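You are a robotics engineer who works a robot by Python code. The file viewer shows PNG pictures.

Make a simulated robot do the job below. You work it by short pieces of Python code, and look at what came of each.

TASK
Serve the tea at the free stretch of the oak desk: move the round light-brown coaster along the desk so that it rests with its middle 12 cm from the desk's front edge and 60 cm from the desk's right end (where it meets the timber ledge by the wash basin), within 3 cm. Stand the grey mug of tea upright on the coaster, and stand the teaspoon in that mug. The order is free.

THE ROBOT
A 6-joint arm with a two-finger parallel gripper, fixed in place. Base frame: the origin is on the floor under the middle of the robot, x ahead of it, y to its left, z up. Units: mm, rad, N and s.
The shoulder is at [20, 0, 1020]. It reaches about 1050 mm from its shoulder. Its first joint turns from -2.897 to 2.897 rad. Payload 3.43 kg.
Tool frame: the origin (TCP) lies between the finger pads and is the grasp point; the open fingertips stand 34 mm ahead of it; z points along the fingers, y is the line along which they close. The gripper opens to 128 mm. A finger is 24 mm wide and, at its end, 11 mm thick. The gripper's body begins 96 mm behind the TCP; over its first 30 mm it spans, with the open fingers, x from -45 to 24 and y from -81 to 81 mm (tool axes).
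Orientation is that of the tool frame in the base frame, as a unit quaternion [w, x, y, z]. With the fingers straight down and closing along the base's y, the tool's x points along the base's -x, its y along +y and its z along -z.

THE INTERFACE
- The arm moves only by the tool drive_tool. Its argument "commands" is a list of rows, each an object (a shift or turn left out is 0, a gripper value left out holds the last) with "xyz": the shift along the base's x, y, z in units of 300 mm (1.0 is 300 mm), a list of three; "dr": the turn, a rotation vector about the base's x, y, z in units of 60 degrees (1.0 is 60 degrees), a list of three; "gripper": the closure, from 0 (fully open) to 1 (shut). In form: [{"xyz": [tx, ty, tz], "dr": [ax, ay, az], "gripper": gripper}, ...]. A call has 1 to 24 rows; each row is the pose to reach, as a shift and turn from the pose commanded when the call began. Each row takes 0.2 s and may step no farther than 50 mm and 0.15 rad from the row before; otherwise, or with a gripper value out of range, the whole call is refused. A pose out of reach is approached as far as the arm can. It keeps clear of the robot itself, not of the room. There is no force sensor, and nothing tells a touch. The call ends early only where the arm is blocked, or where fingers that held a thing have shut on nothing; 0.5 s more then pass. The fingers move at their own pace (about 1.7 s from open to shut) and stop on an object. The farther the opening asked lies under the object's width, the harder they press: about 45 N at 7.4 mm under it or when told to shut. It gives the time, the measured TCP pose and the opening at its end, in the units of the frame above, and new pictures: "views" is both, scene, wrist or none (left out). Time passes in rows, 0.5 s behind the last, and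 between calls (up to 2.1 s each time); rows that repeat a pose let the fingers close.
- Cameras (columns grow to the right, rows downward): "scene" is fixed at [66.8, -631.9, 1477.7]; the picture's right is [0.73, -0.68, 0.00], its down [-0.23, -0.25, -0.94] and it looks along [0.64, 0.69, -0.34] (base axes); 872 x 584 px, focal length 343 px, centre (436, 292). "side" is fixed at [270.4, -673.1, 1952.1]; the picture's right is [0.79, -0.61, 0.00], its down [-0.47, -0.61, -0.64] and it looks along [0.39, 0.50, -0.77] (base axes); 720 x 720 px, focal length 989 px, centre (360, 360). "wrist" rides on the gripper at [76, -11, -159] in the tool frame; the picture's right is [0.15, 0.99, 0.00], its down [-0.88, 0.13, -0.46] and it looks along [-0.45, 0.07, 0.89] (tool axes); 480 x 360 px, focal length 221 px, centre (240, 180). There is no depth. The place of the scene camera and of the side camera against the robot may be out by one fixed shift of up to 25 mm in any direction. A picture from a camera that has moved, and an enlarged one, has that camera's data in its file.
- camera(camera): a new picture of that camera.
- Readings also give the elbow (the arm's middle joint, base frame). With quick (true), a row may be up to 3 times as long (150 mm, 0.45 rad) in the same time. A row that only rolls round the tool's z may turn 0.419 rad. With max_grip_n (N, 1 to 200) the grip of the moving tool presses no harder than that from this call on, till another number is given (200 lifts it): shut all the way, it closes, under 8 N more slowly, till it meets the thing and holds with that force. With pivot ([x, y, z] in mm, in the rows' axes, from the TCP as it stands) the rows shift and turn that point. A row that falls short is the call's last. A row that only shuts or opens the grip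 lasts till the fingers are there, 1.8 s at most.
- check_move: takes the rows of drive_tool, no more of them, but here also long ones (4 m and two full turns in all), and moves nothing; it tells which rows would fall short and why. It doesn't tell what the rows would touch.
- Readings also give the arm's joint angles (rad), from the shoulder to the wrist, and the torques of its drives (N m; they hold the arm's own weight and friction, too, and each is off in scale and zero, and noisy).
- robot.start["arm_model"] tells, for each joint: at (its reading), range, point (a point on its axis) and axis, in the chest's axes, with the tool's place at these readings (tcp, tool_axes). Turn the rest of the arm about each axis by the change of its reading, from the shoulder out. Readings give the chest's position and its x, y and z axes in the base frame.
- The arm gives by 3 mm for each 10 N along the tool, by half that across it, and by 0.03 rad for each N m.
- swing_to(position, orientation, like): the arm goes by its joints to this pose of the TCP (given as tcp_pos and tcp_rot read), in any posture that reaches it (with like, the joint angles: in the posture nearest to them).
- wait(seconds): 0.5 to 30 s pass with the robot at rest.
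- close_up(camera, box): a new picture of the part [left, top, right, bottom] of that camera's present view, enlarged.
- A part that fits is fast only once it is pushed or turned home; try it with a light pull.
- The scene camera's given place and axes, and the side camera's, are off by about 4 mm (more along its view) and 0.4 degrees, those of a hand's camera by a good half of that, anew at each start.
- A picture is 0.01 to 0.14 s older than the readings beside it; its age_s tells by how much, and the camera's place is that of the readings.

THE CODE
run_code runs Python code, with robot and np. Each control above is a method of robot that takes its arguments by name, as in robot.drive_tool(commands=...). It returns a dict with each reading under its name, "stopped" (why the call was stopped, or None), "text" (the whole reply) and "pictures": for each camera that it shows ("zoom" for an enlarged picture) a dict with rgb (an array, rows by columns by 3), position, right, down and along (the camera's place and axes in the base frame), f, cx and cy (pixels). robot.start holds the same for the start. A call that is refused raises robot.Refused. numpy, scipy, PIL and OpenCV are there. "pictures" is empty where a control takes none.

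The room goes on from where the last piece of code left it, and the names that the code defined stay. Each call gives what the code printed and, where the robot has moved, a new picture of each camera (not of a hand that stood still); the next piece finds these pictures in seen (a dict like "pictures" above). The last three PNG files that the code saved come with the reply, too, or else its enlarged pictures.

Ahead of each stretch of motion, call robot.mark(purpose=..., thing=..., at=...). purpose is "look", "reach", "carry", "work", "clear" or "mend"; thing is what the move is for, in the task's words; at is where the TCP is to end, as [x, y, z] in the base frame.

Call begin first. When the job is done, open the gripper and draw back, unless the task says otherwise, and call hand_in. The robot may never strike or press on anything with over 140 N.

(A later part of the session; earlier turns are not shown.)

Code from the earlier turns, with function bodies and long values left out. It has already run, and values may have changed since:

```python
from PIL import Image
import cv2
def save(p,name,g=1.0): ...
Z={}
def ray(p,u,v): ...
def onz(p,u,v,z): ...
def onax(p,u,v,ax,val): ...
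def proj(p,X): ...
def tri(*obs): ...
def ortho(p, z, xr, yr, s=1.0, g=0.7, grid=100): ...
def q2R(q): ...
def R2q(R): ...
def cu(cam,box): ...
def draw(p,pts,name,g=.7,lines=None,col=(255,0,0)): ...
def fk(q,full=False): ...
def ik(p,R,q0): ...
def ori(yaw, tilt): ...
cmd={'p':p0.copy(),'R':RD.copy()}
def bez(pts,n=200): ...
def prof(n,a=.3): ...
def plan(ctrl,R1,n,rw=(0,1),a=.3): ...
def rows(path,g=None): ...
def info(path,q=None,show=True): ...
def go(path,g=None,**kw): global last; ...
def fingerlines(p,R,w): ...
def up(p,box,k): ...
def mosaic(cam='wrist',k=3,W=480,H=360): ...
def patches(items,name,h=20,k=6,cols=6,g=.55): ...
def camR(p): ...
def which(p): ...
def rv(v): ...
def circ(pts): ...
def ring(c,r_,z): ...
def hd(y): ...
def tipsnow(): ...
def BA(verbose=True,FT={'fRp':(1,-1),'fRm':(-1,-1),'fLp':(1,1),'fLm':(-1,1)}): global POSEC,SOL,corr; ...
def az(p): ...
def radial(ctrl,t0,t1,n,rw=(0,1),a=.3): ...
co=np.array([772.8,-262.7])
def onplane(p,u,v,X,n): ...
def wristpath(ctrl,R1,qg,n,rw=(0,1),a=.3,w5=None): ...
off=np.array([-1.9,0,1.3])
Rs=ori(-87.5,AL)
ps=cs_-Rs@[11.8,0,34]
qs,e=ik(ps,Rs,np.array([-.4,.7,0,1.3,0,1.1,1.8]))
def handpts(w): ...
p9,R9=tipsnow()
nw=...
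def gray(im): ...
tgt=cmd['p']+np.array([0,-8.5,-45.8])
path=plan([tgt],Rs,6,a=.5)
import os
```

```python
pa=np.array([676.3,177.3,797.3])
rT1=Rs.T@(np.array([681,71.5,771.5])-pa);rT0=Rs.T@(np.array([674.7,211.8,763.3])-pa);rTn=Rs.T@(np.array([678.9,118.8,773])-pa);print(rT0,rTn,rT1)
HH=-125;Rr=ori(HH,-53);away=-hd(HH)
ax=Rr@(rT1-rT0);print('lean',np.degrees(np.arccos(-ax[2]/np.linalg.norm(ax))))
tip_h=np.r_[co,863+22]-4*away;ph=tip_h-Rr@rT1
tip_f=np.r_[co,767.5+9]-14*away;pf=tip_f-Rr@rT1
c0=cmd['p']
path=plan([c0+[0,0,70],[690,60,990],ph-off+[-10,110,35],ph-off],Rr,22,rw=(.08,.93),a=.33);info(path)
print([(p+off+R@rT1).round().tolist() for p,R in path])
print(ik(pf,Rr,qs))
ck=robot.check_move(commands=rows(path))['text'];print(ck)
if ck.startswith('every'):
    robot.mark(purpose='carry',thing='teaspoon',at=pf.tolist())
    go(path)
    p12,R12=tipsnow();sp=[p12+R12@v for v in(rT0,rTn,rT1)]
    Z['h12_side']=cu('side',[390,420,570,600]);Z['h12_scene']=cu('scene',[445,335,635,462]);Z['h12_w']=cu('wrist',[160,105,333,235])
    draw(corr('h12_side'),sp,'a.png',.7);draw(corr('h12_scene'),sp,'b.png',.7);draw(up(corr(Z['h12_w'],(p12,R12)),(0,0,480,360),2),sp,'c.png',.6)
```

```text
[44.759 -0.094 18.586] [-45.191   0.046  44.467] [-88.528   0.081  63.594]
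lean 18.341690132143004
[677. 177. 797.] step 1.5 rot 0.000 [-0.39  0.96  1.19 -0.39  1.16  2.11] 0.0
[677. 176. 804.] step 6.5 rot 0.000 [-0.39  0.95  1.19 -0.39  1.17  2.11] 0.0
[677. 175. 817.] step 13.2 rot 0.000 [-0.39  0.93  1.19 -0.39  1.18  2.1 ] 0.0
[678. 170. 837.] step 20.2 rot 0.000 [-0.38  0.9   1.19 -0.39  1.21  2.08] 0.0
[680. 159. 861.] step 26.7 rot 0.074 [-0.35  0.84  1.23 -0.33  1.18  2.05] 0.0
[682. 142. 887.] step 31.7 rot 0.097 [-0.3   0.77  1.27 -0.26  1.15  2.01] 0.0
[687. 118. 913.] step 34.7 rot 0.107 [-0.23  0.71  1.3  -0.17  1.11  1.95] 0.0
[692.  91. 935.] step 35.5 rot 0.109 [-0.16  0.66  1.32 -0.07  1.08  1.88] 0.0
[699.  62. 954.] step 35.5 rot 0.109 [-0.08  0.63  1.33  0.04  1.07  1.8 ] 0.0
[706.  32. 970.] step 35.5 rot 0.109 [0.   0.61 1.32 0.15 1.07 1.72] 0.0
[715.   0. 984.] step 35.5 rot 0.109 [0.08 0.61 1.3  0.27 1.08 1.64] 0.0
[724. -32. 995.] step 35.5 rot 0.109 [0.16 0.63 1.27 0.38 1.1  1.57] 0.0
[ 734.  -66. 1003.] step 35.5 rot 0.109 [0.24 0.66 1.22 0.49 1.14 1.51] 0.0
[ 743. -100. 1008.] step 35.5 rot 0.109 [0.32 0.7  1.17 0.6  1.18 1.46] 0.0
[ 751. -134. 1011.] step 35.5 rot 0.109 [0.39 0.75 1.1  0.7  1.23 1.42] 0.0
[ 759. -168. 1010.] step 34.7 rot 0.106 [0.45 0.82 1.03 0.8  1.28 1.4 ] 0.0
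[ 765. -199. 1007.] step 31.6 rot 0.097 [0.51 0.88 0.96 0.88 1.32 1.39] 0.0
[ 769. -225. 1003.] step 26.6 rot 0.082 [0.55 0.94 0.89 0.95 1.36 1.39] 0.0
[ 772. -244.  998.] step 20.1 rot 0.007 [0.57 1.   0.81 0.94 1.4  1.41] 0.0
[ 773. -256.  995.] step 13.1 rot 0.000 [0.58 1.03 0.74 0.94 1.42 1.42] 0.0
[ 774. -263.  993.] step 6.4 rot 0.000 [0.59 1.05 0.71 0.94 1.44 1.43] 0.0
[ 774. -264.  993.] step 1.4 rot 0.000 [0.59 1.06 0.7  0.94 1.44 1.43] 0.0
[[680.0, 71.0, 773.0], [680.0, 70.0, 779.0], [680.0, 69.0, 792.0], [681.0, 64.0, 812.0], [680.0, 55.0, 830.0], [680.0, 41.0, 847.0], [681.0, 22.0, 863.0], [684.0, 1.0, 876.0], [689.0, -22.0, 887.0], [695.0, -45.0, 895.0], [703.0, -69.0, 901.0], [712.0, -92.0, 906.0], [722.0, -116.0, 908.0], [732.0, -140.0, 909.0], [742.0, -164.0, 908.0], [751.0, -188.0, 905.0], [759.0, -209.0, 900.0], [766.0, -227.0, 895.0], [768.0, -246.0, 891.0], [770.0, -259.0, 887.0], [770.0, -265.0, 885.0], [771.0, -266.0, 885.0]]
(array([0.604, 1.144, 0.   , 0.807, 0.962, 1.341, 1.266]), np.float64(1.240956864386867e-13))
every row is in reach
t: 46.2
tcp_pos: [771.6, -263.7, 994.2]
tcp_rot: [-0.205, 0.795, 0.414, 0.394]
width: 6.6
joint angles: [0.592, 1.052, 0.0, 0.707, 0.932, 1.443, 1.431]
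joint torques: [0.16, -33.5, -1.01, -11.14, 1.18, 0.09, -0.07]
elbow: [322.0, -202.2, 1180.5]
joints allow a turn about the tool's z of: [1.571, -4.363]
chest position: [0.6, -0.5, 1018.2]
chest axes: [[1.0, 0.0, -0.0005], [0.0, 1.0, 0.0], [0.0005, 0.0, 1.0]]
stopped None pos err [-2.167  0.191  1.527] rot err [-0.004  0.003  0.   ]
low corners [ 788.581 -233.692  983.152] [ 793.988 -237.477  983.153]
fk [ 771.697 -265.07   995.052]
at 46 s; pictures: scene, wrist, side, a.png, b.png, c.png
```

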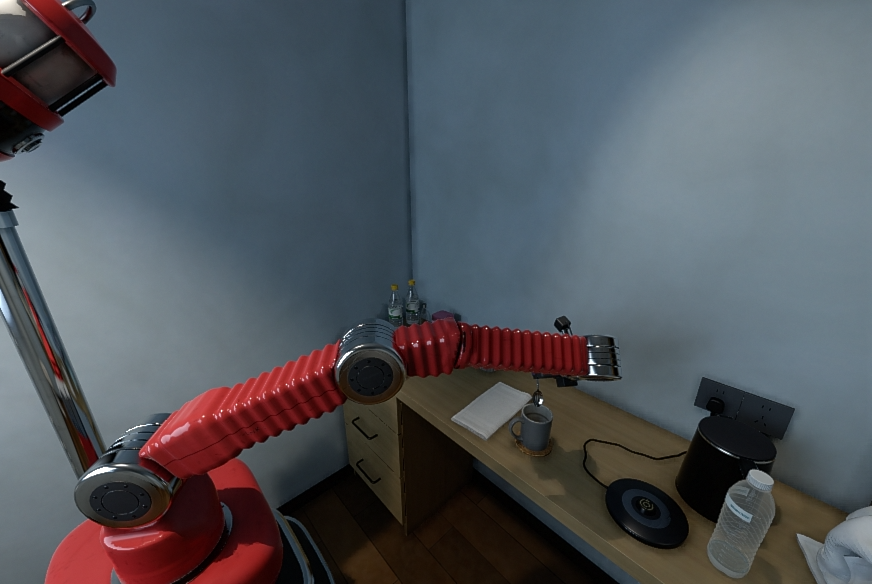

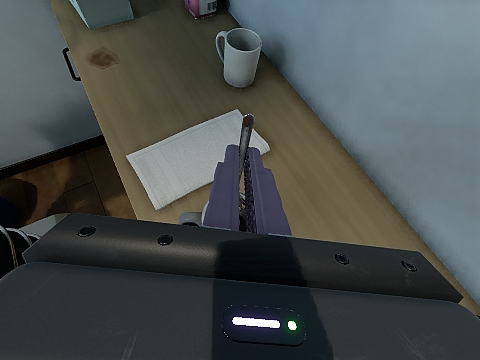

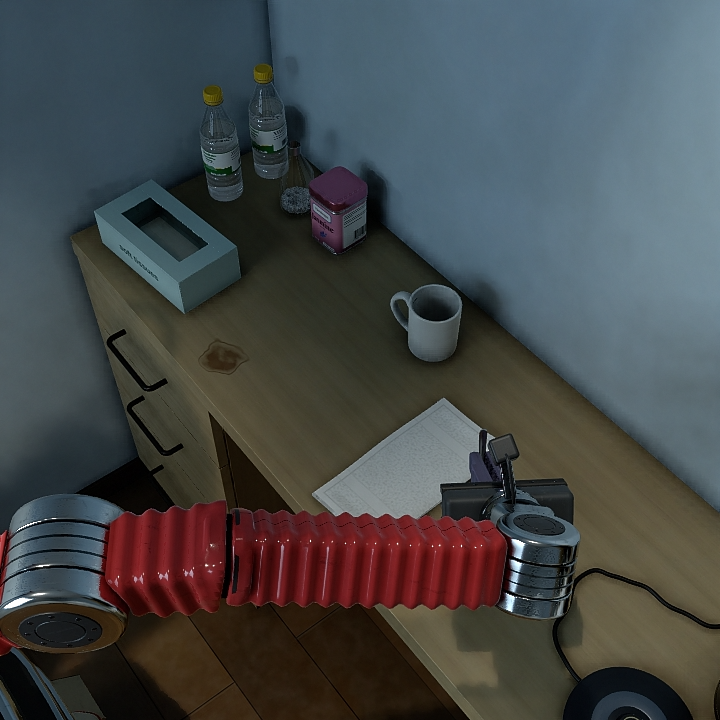

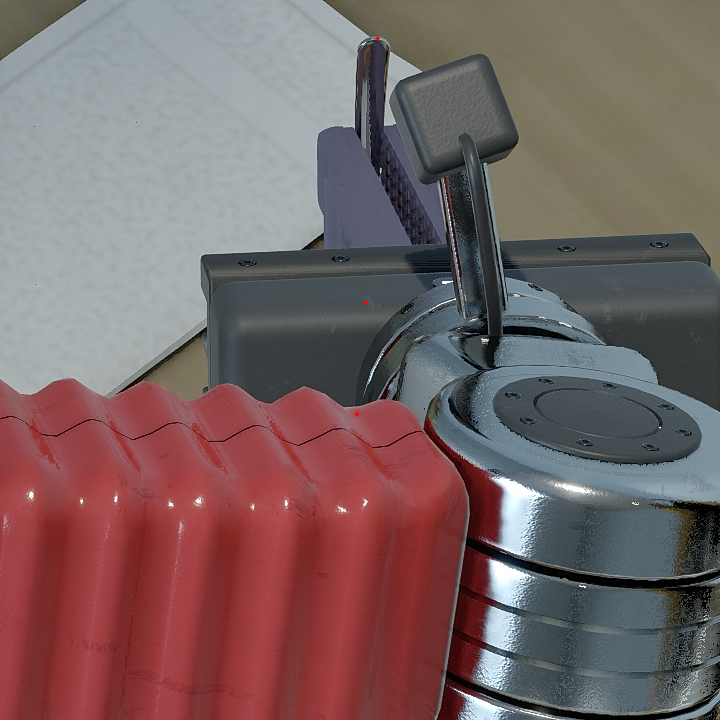

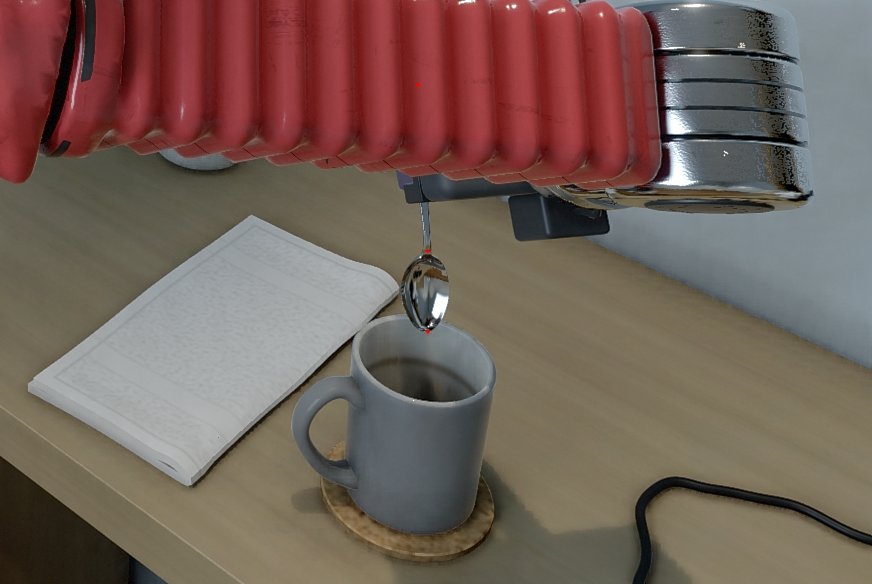

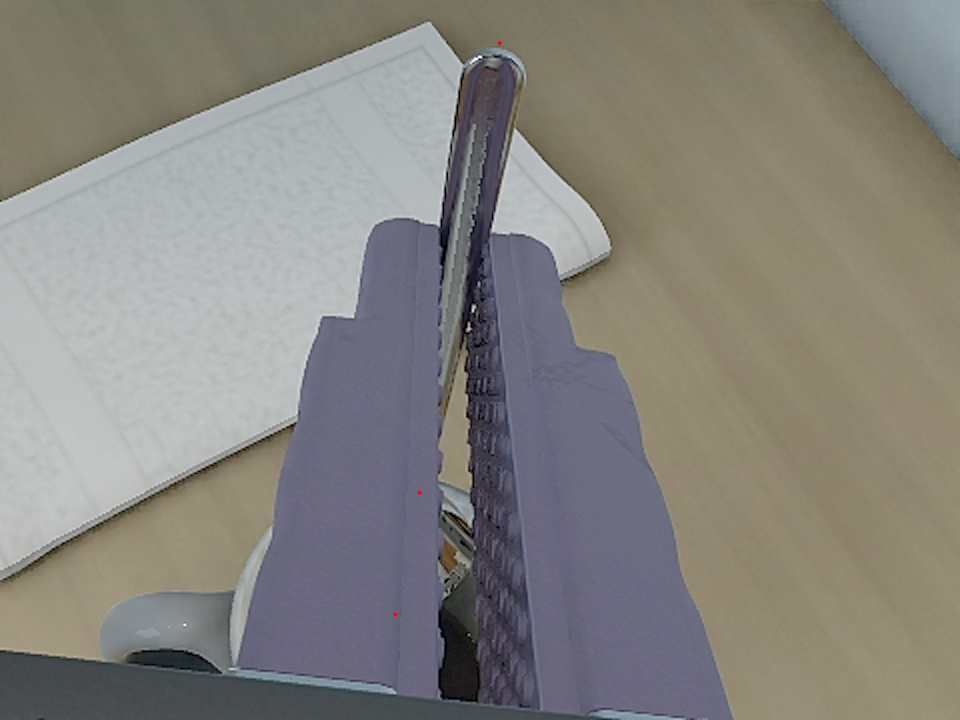

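```python
path=plan([pf-off],Rr,10,a=.45)
robot.mark(purpose='carry',thing='teaspoon',at=pf.tolist())
go(path)
p13,R13=tipsnow();sp=[p13+R13@v for v in(rT0,rTn,rT1)];print(sp)
Z['h13_w']=cu('wrist',[160,105,333,235])
draw(up(corr(Z['h13_w'],(p13,R13)),(0,0,480,360),2),sp,'c.png',.6,[ring(co,39.4,863)])
```

```text
t: 48.5
tcp_pos: [766.3, -271.3, 885.8]
tcp_rot: [-0.205, 0.795, 0.414, 0.394]
width: 6.6
joint angles: [0.604, 1.141, 0.0, 0.808, 0.958, 1.342, 1.269]
joint torques: [0.37, -34.13, -1.0, -10.83, 1.15, 0.21, -0.09]
elbow: [330.9, -213.9, 1151.6]
joints allow a turn about the tool's z of: [1.745, -4.189]
chest position: [0.6, -0.4, 1018.2]
chest axes: [[1.0, 0.0, -0.0005], [0.0, 1.0, 0.0], [0.0005, 0.0, 1.0]]
stopped None pos err [-1.732  0.783  1.627] rot err [-0.004  0.003  0.   ]
low corners [ 783.281 -241.292  874.752] [ 788.688 -245.077  874.753]
fk [ 765.568 -271.914  886.72 ]
[array([ 790.246, -236.915,  910.154]), array([ 770.943, -264.778,  822.908]), array([ 764.656, -273.843,  776.84 ])]
at 49 s; pictures: scene, wrist, side, c.png
```

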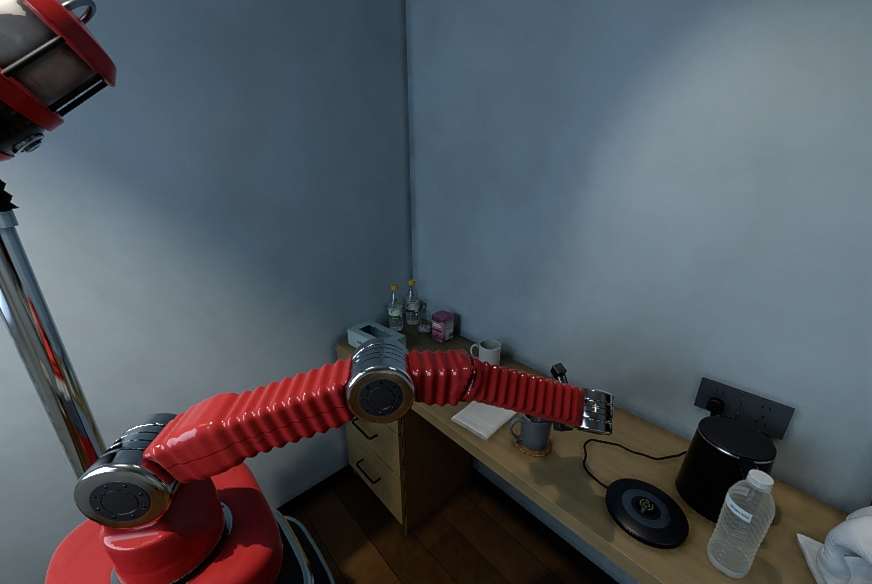

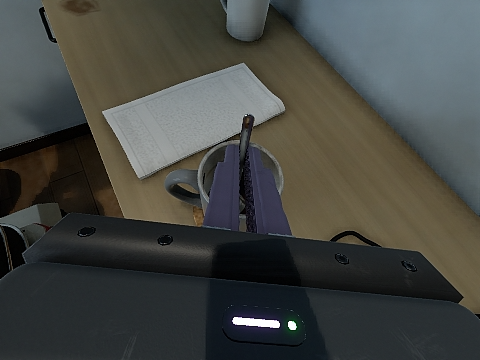

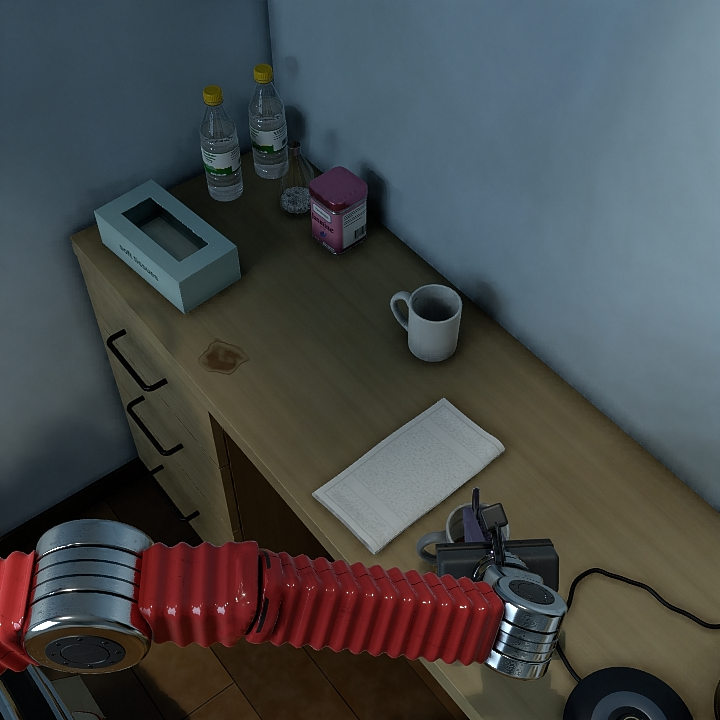

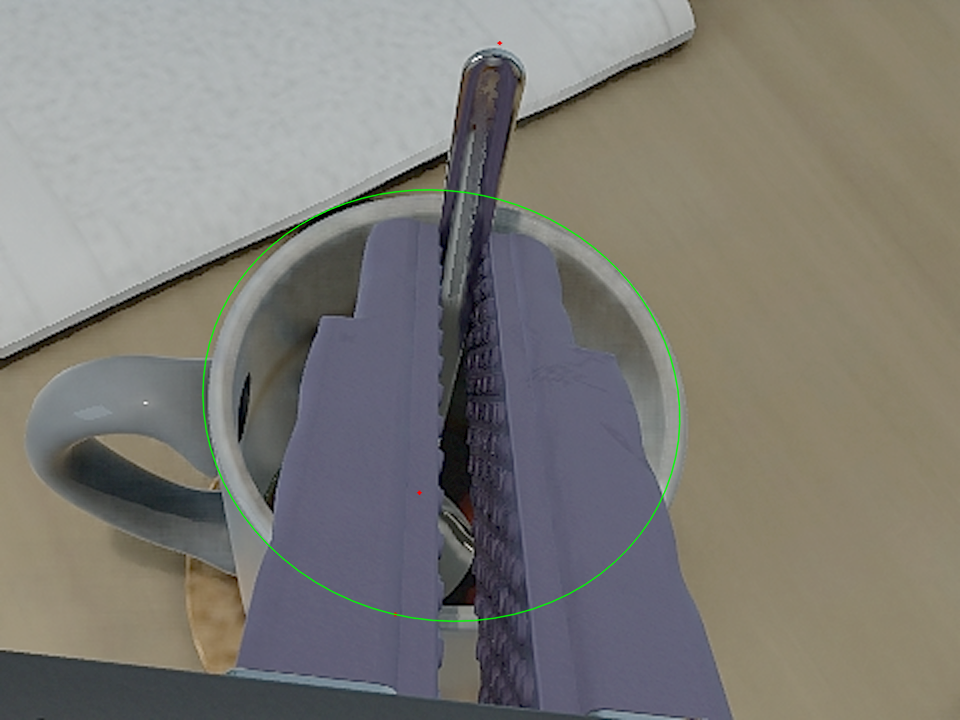

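```python
robot.mark(purpose='clear',thing='teaspoon',at=pf.tolist())
go([(cmd['p'],cmd['R'])],g=1-20/128)
save(up(cu('wrist',[160,105,333,235]),(0,0,480,360),2),'c.png',.6)
```

```text
t: 49.3
tcp_pos: [766.8, -271.3, 885.5]
tcp_rot: [-0.205, 0.795, 0.413, 0.394]
width: 19.5
joint angles: [0.604, 1.143, 0.0, 0.805, 0.958, 1.342, 1.271]
joint torques: [0.21, -33.84, -1.07, -10.68, 1.0, 0.29, -0.06]
elbow: [331.9, -215.5, 1148.1]
joints allow a turn about the tool's z of: [1.745, -4.189]
chest position: [0.6, -0.4, 1018.2]
chest axes: [[1.0, 0.0, -0.0005], [0.0, 1.0, 0.0], [0.0005, 0.0, 1.0]]
stopped None pos err [-1.232  0.783  1.327] rot err [-0.003  0.003 -0.001]
at 49 s; pictures: scene, wrist, side, c.png
```

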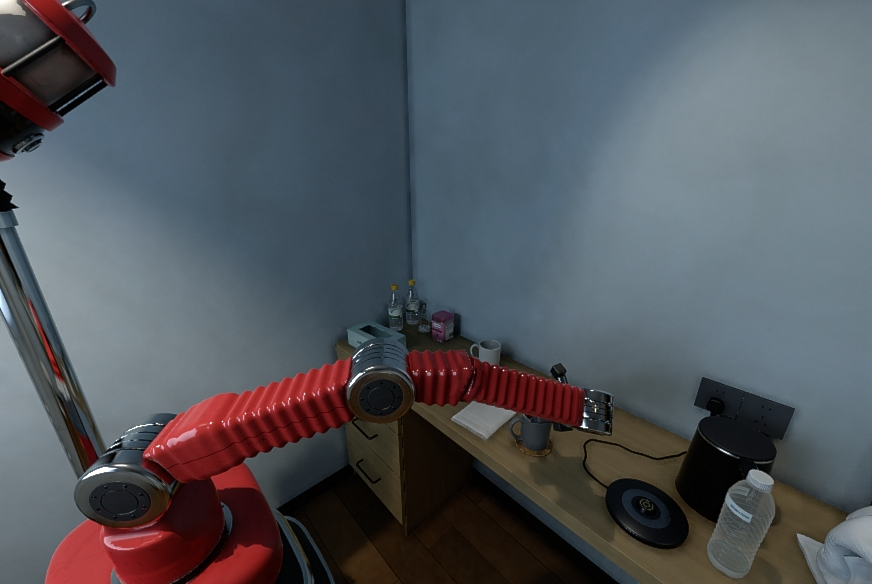

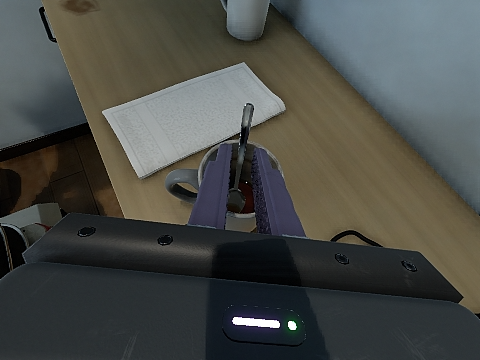

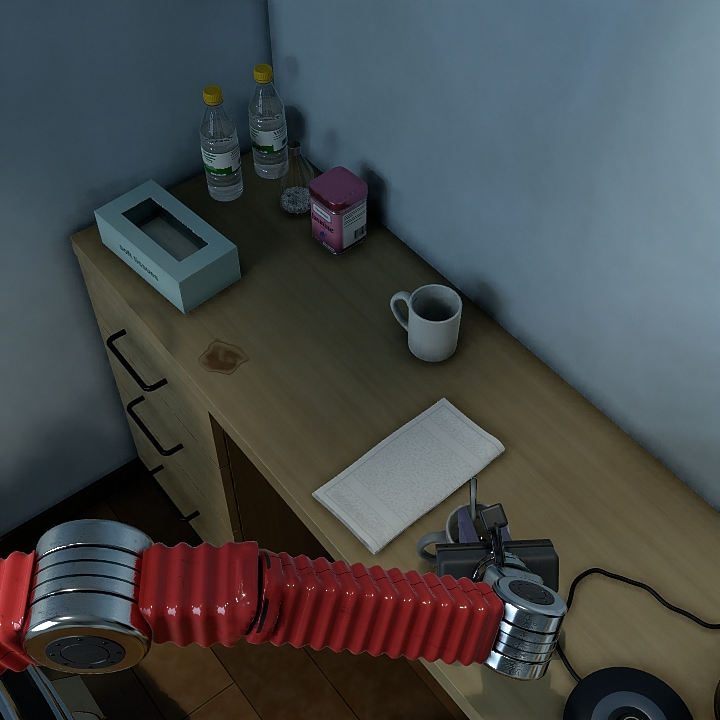

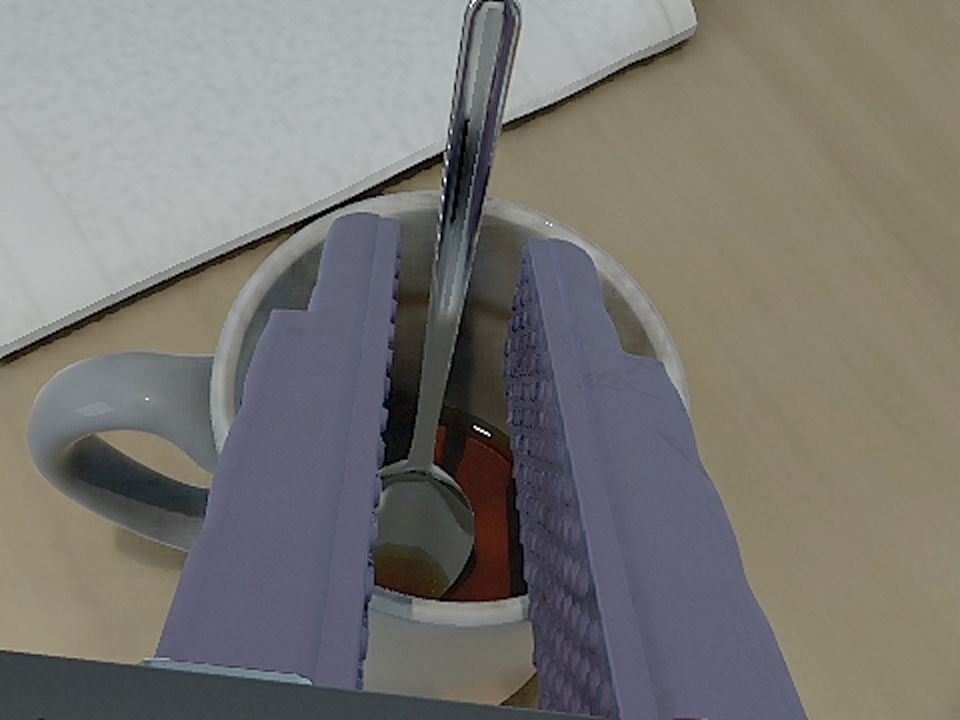

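```python
c0=cmd['p'];pe=np.array([610,-255,1040.])
path=plan([c0-32*away+[0,0,45],c0-60*away+[-25,20,115],pe],Rr,11,a=.42);info(path)
robot.mark(purpose='clear',thing='teaspoon',at=pe.tolist())
go(path,g=[None]*3+[0.0]*8)
Z['f_side']=cu('side',[395,465,545,615]);Z['f_scene']=cu('scene',[460,370,605,467])
spec=np.array([651.5+120,-865.5+600])
draw(corr('f_side'),[],'a.png',.7,[ring(spec,50,767)]);draw(corr('f_scene'),[],'b.png',.7,[ring(spec,50,767),ring(co,39.4,863)])
```

```text
[ 767. -273.  886.] step 2.7 rot 0.000 [0.6  1.15 0.79 0.96 1.35 1.27] 0.0
[ 763. -278.  896.] step 11.8 rot 0.000 [0.61 1.13 0.8  0.96 1.36 1.28] 0.0
[ 753. -285.  915.] step 22.3 rot 0.000 [0.63 1.1  0.82 0.95 1.38 1.28] 0.0
[ 737. -290.  941.] step 30.4 rot 0.000 [0.65 1.03 0.88 0.95 1.39 1.27] 0.0
[ 716. -290.  967.] step 34.0 rot 0.000 [0.66 0.95 0.98 0.94 1.4  1.25] 0.0
[ 692. -286.  991.] step 34.2 rot 0.000 [0.68 0.86 1.09 0.94 1.4  1.23] 0.0
[ 665. -278. 1011.] step 34.0 rot 0.000 [0.69 0.76 1.2  0.94 1.4  1.2 ] 0.0
[ 641. -269. 1025.] step 30.4 rot 0.000 [0.71 0.68 1.31 0.94 1.39 1.18] 0.0
[ 622. -261. 1035.] step 22.2 rot 0.000 [0.72 0.62 1.38 0.94 1.39 1.16] 0.0
[ 612. -256. 1039.] step 11.7 rot 0.000 [0.72 0.59 1.42 0.94 1.39 1.15] 0.0
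[ 610. -255. 1040.] step 2.6 rot 0.000 [0.72 0.59 1.43 0.94 1.39 1.14] 0.0
t: 52.0
tcp_pos: [607.9, -254.4, 1041.9]
tcp_rot: [-0.207, 0.795, 0.412, 0.395]
width: 127.7
joint angles: [0.724, 0.581, 0.0, 1.435, 0.939, 1.395, 1.148]
joint torques: [0.22, -25.24, -1.01, -10.88, 0.86, 0.48, -0.02]
elbow: [210.2, -167.2, 1332.0]
joints allow a turn about the tool's z of: [1.745, -4.014]
chest position: [0.4, -0.4, 1018.2]
chest axes: [[1.0, 0.0, -0.0003], [0.0, 1.0, 0.0], [0.0003, 0.0, 1.0]]
stopped None pos err [-2.1  0.6  1.9] rot err [ 0.001  0.003 -0.002]
at 52 s; pictures: scene, wrist, side, a.png, b.png
```

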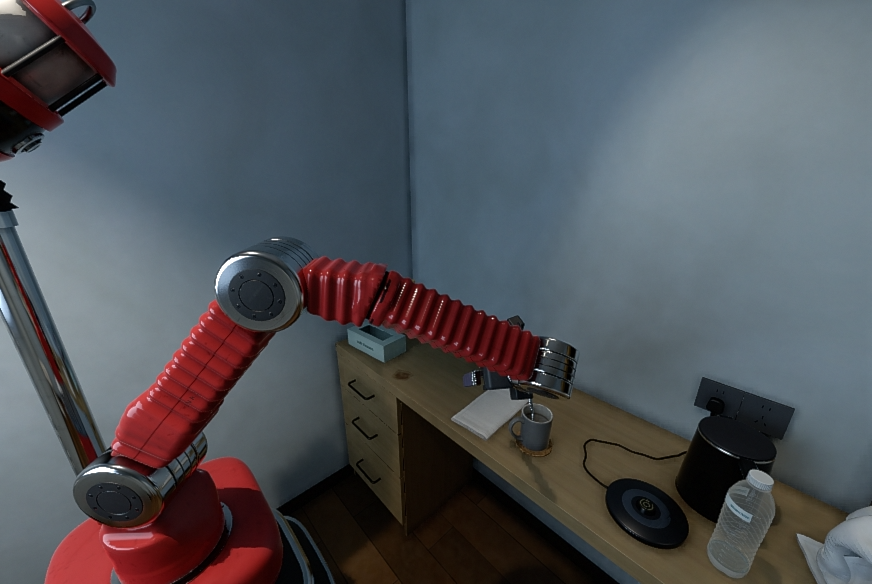

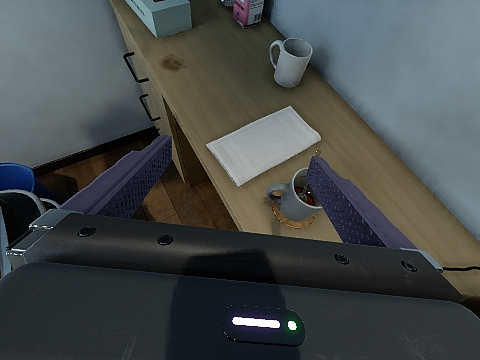

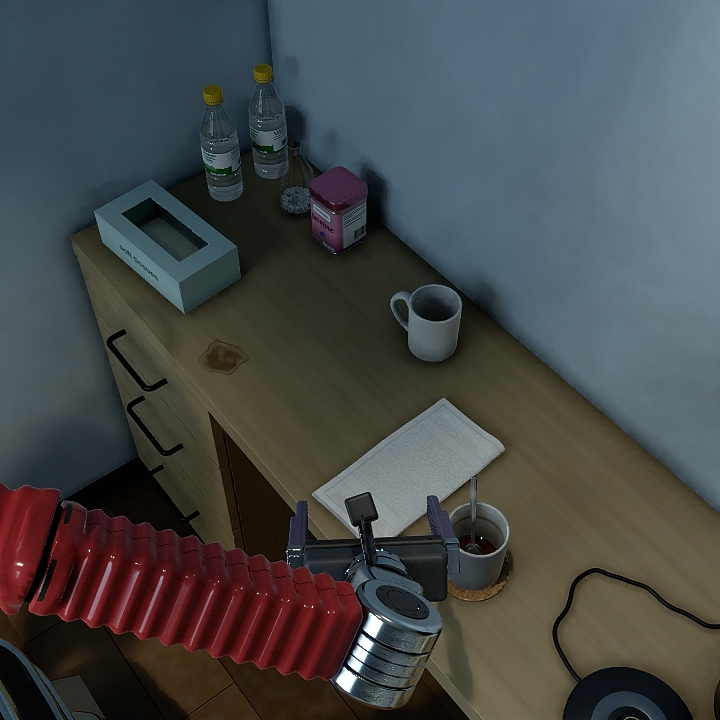

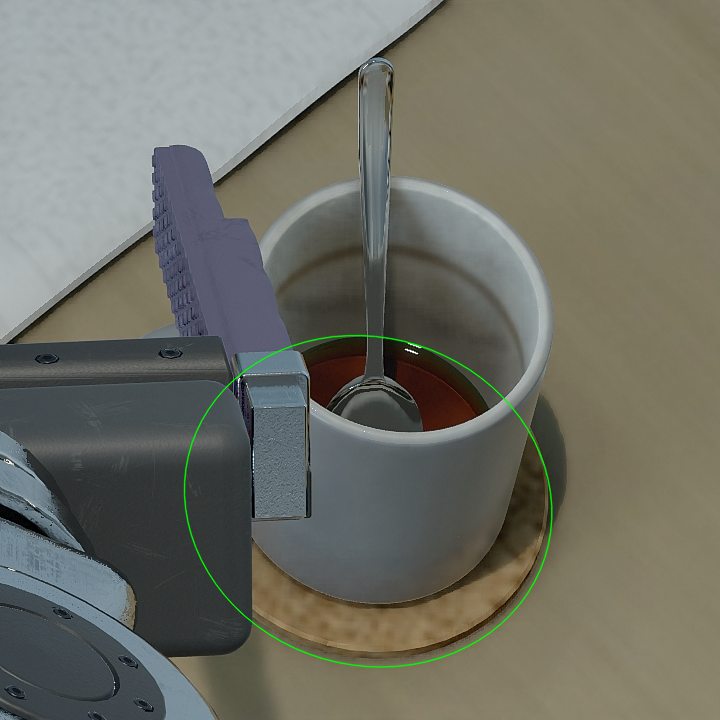

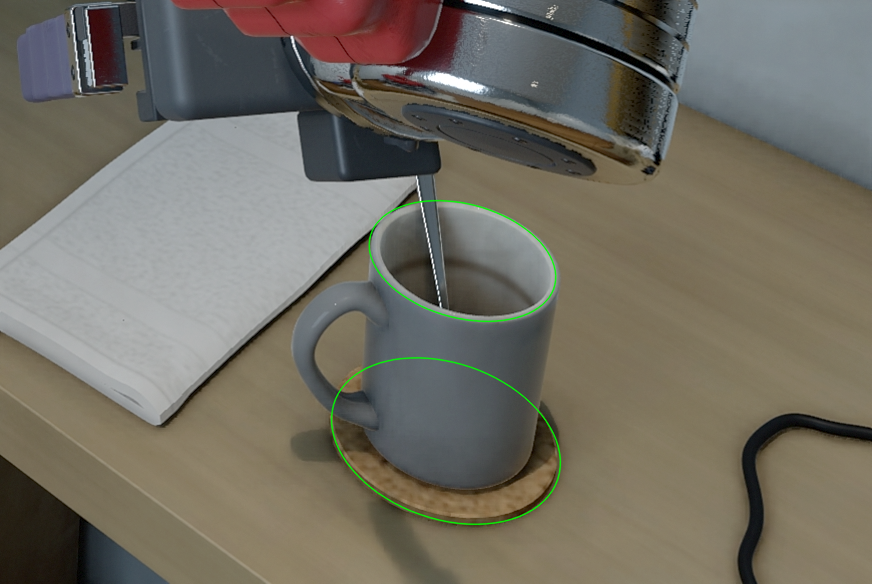

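Request:
hand_in()

```text
Handed in.
```

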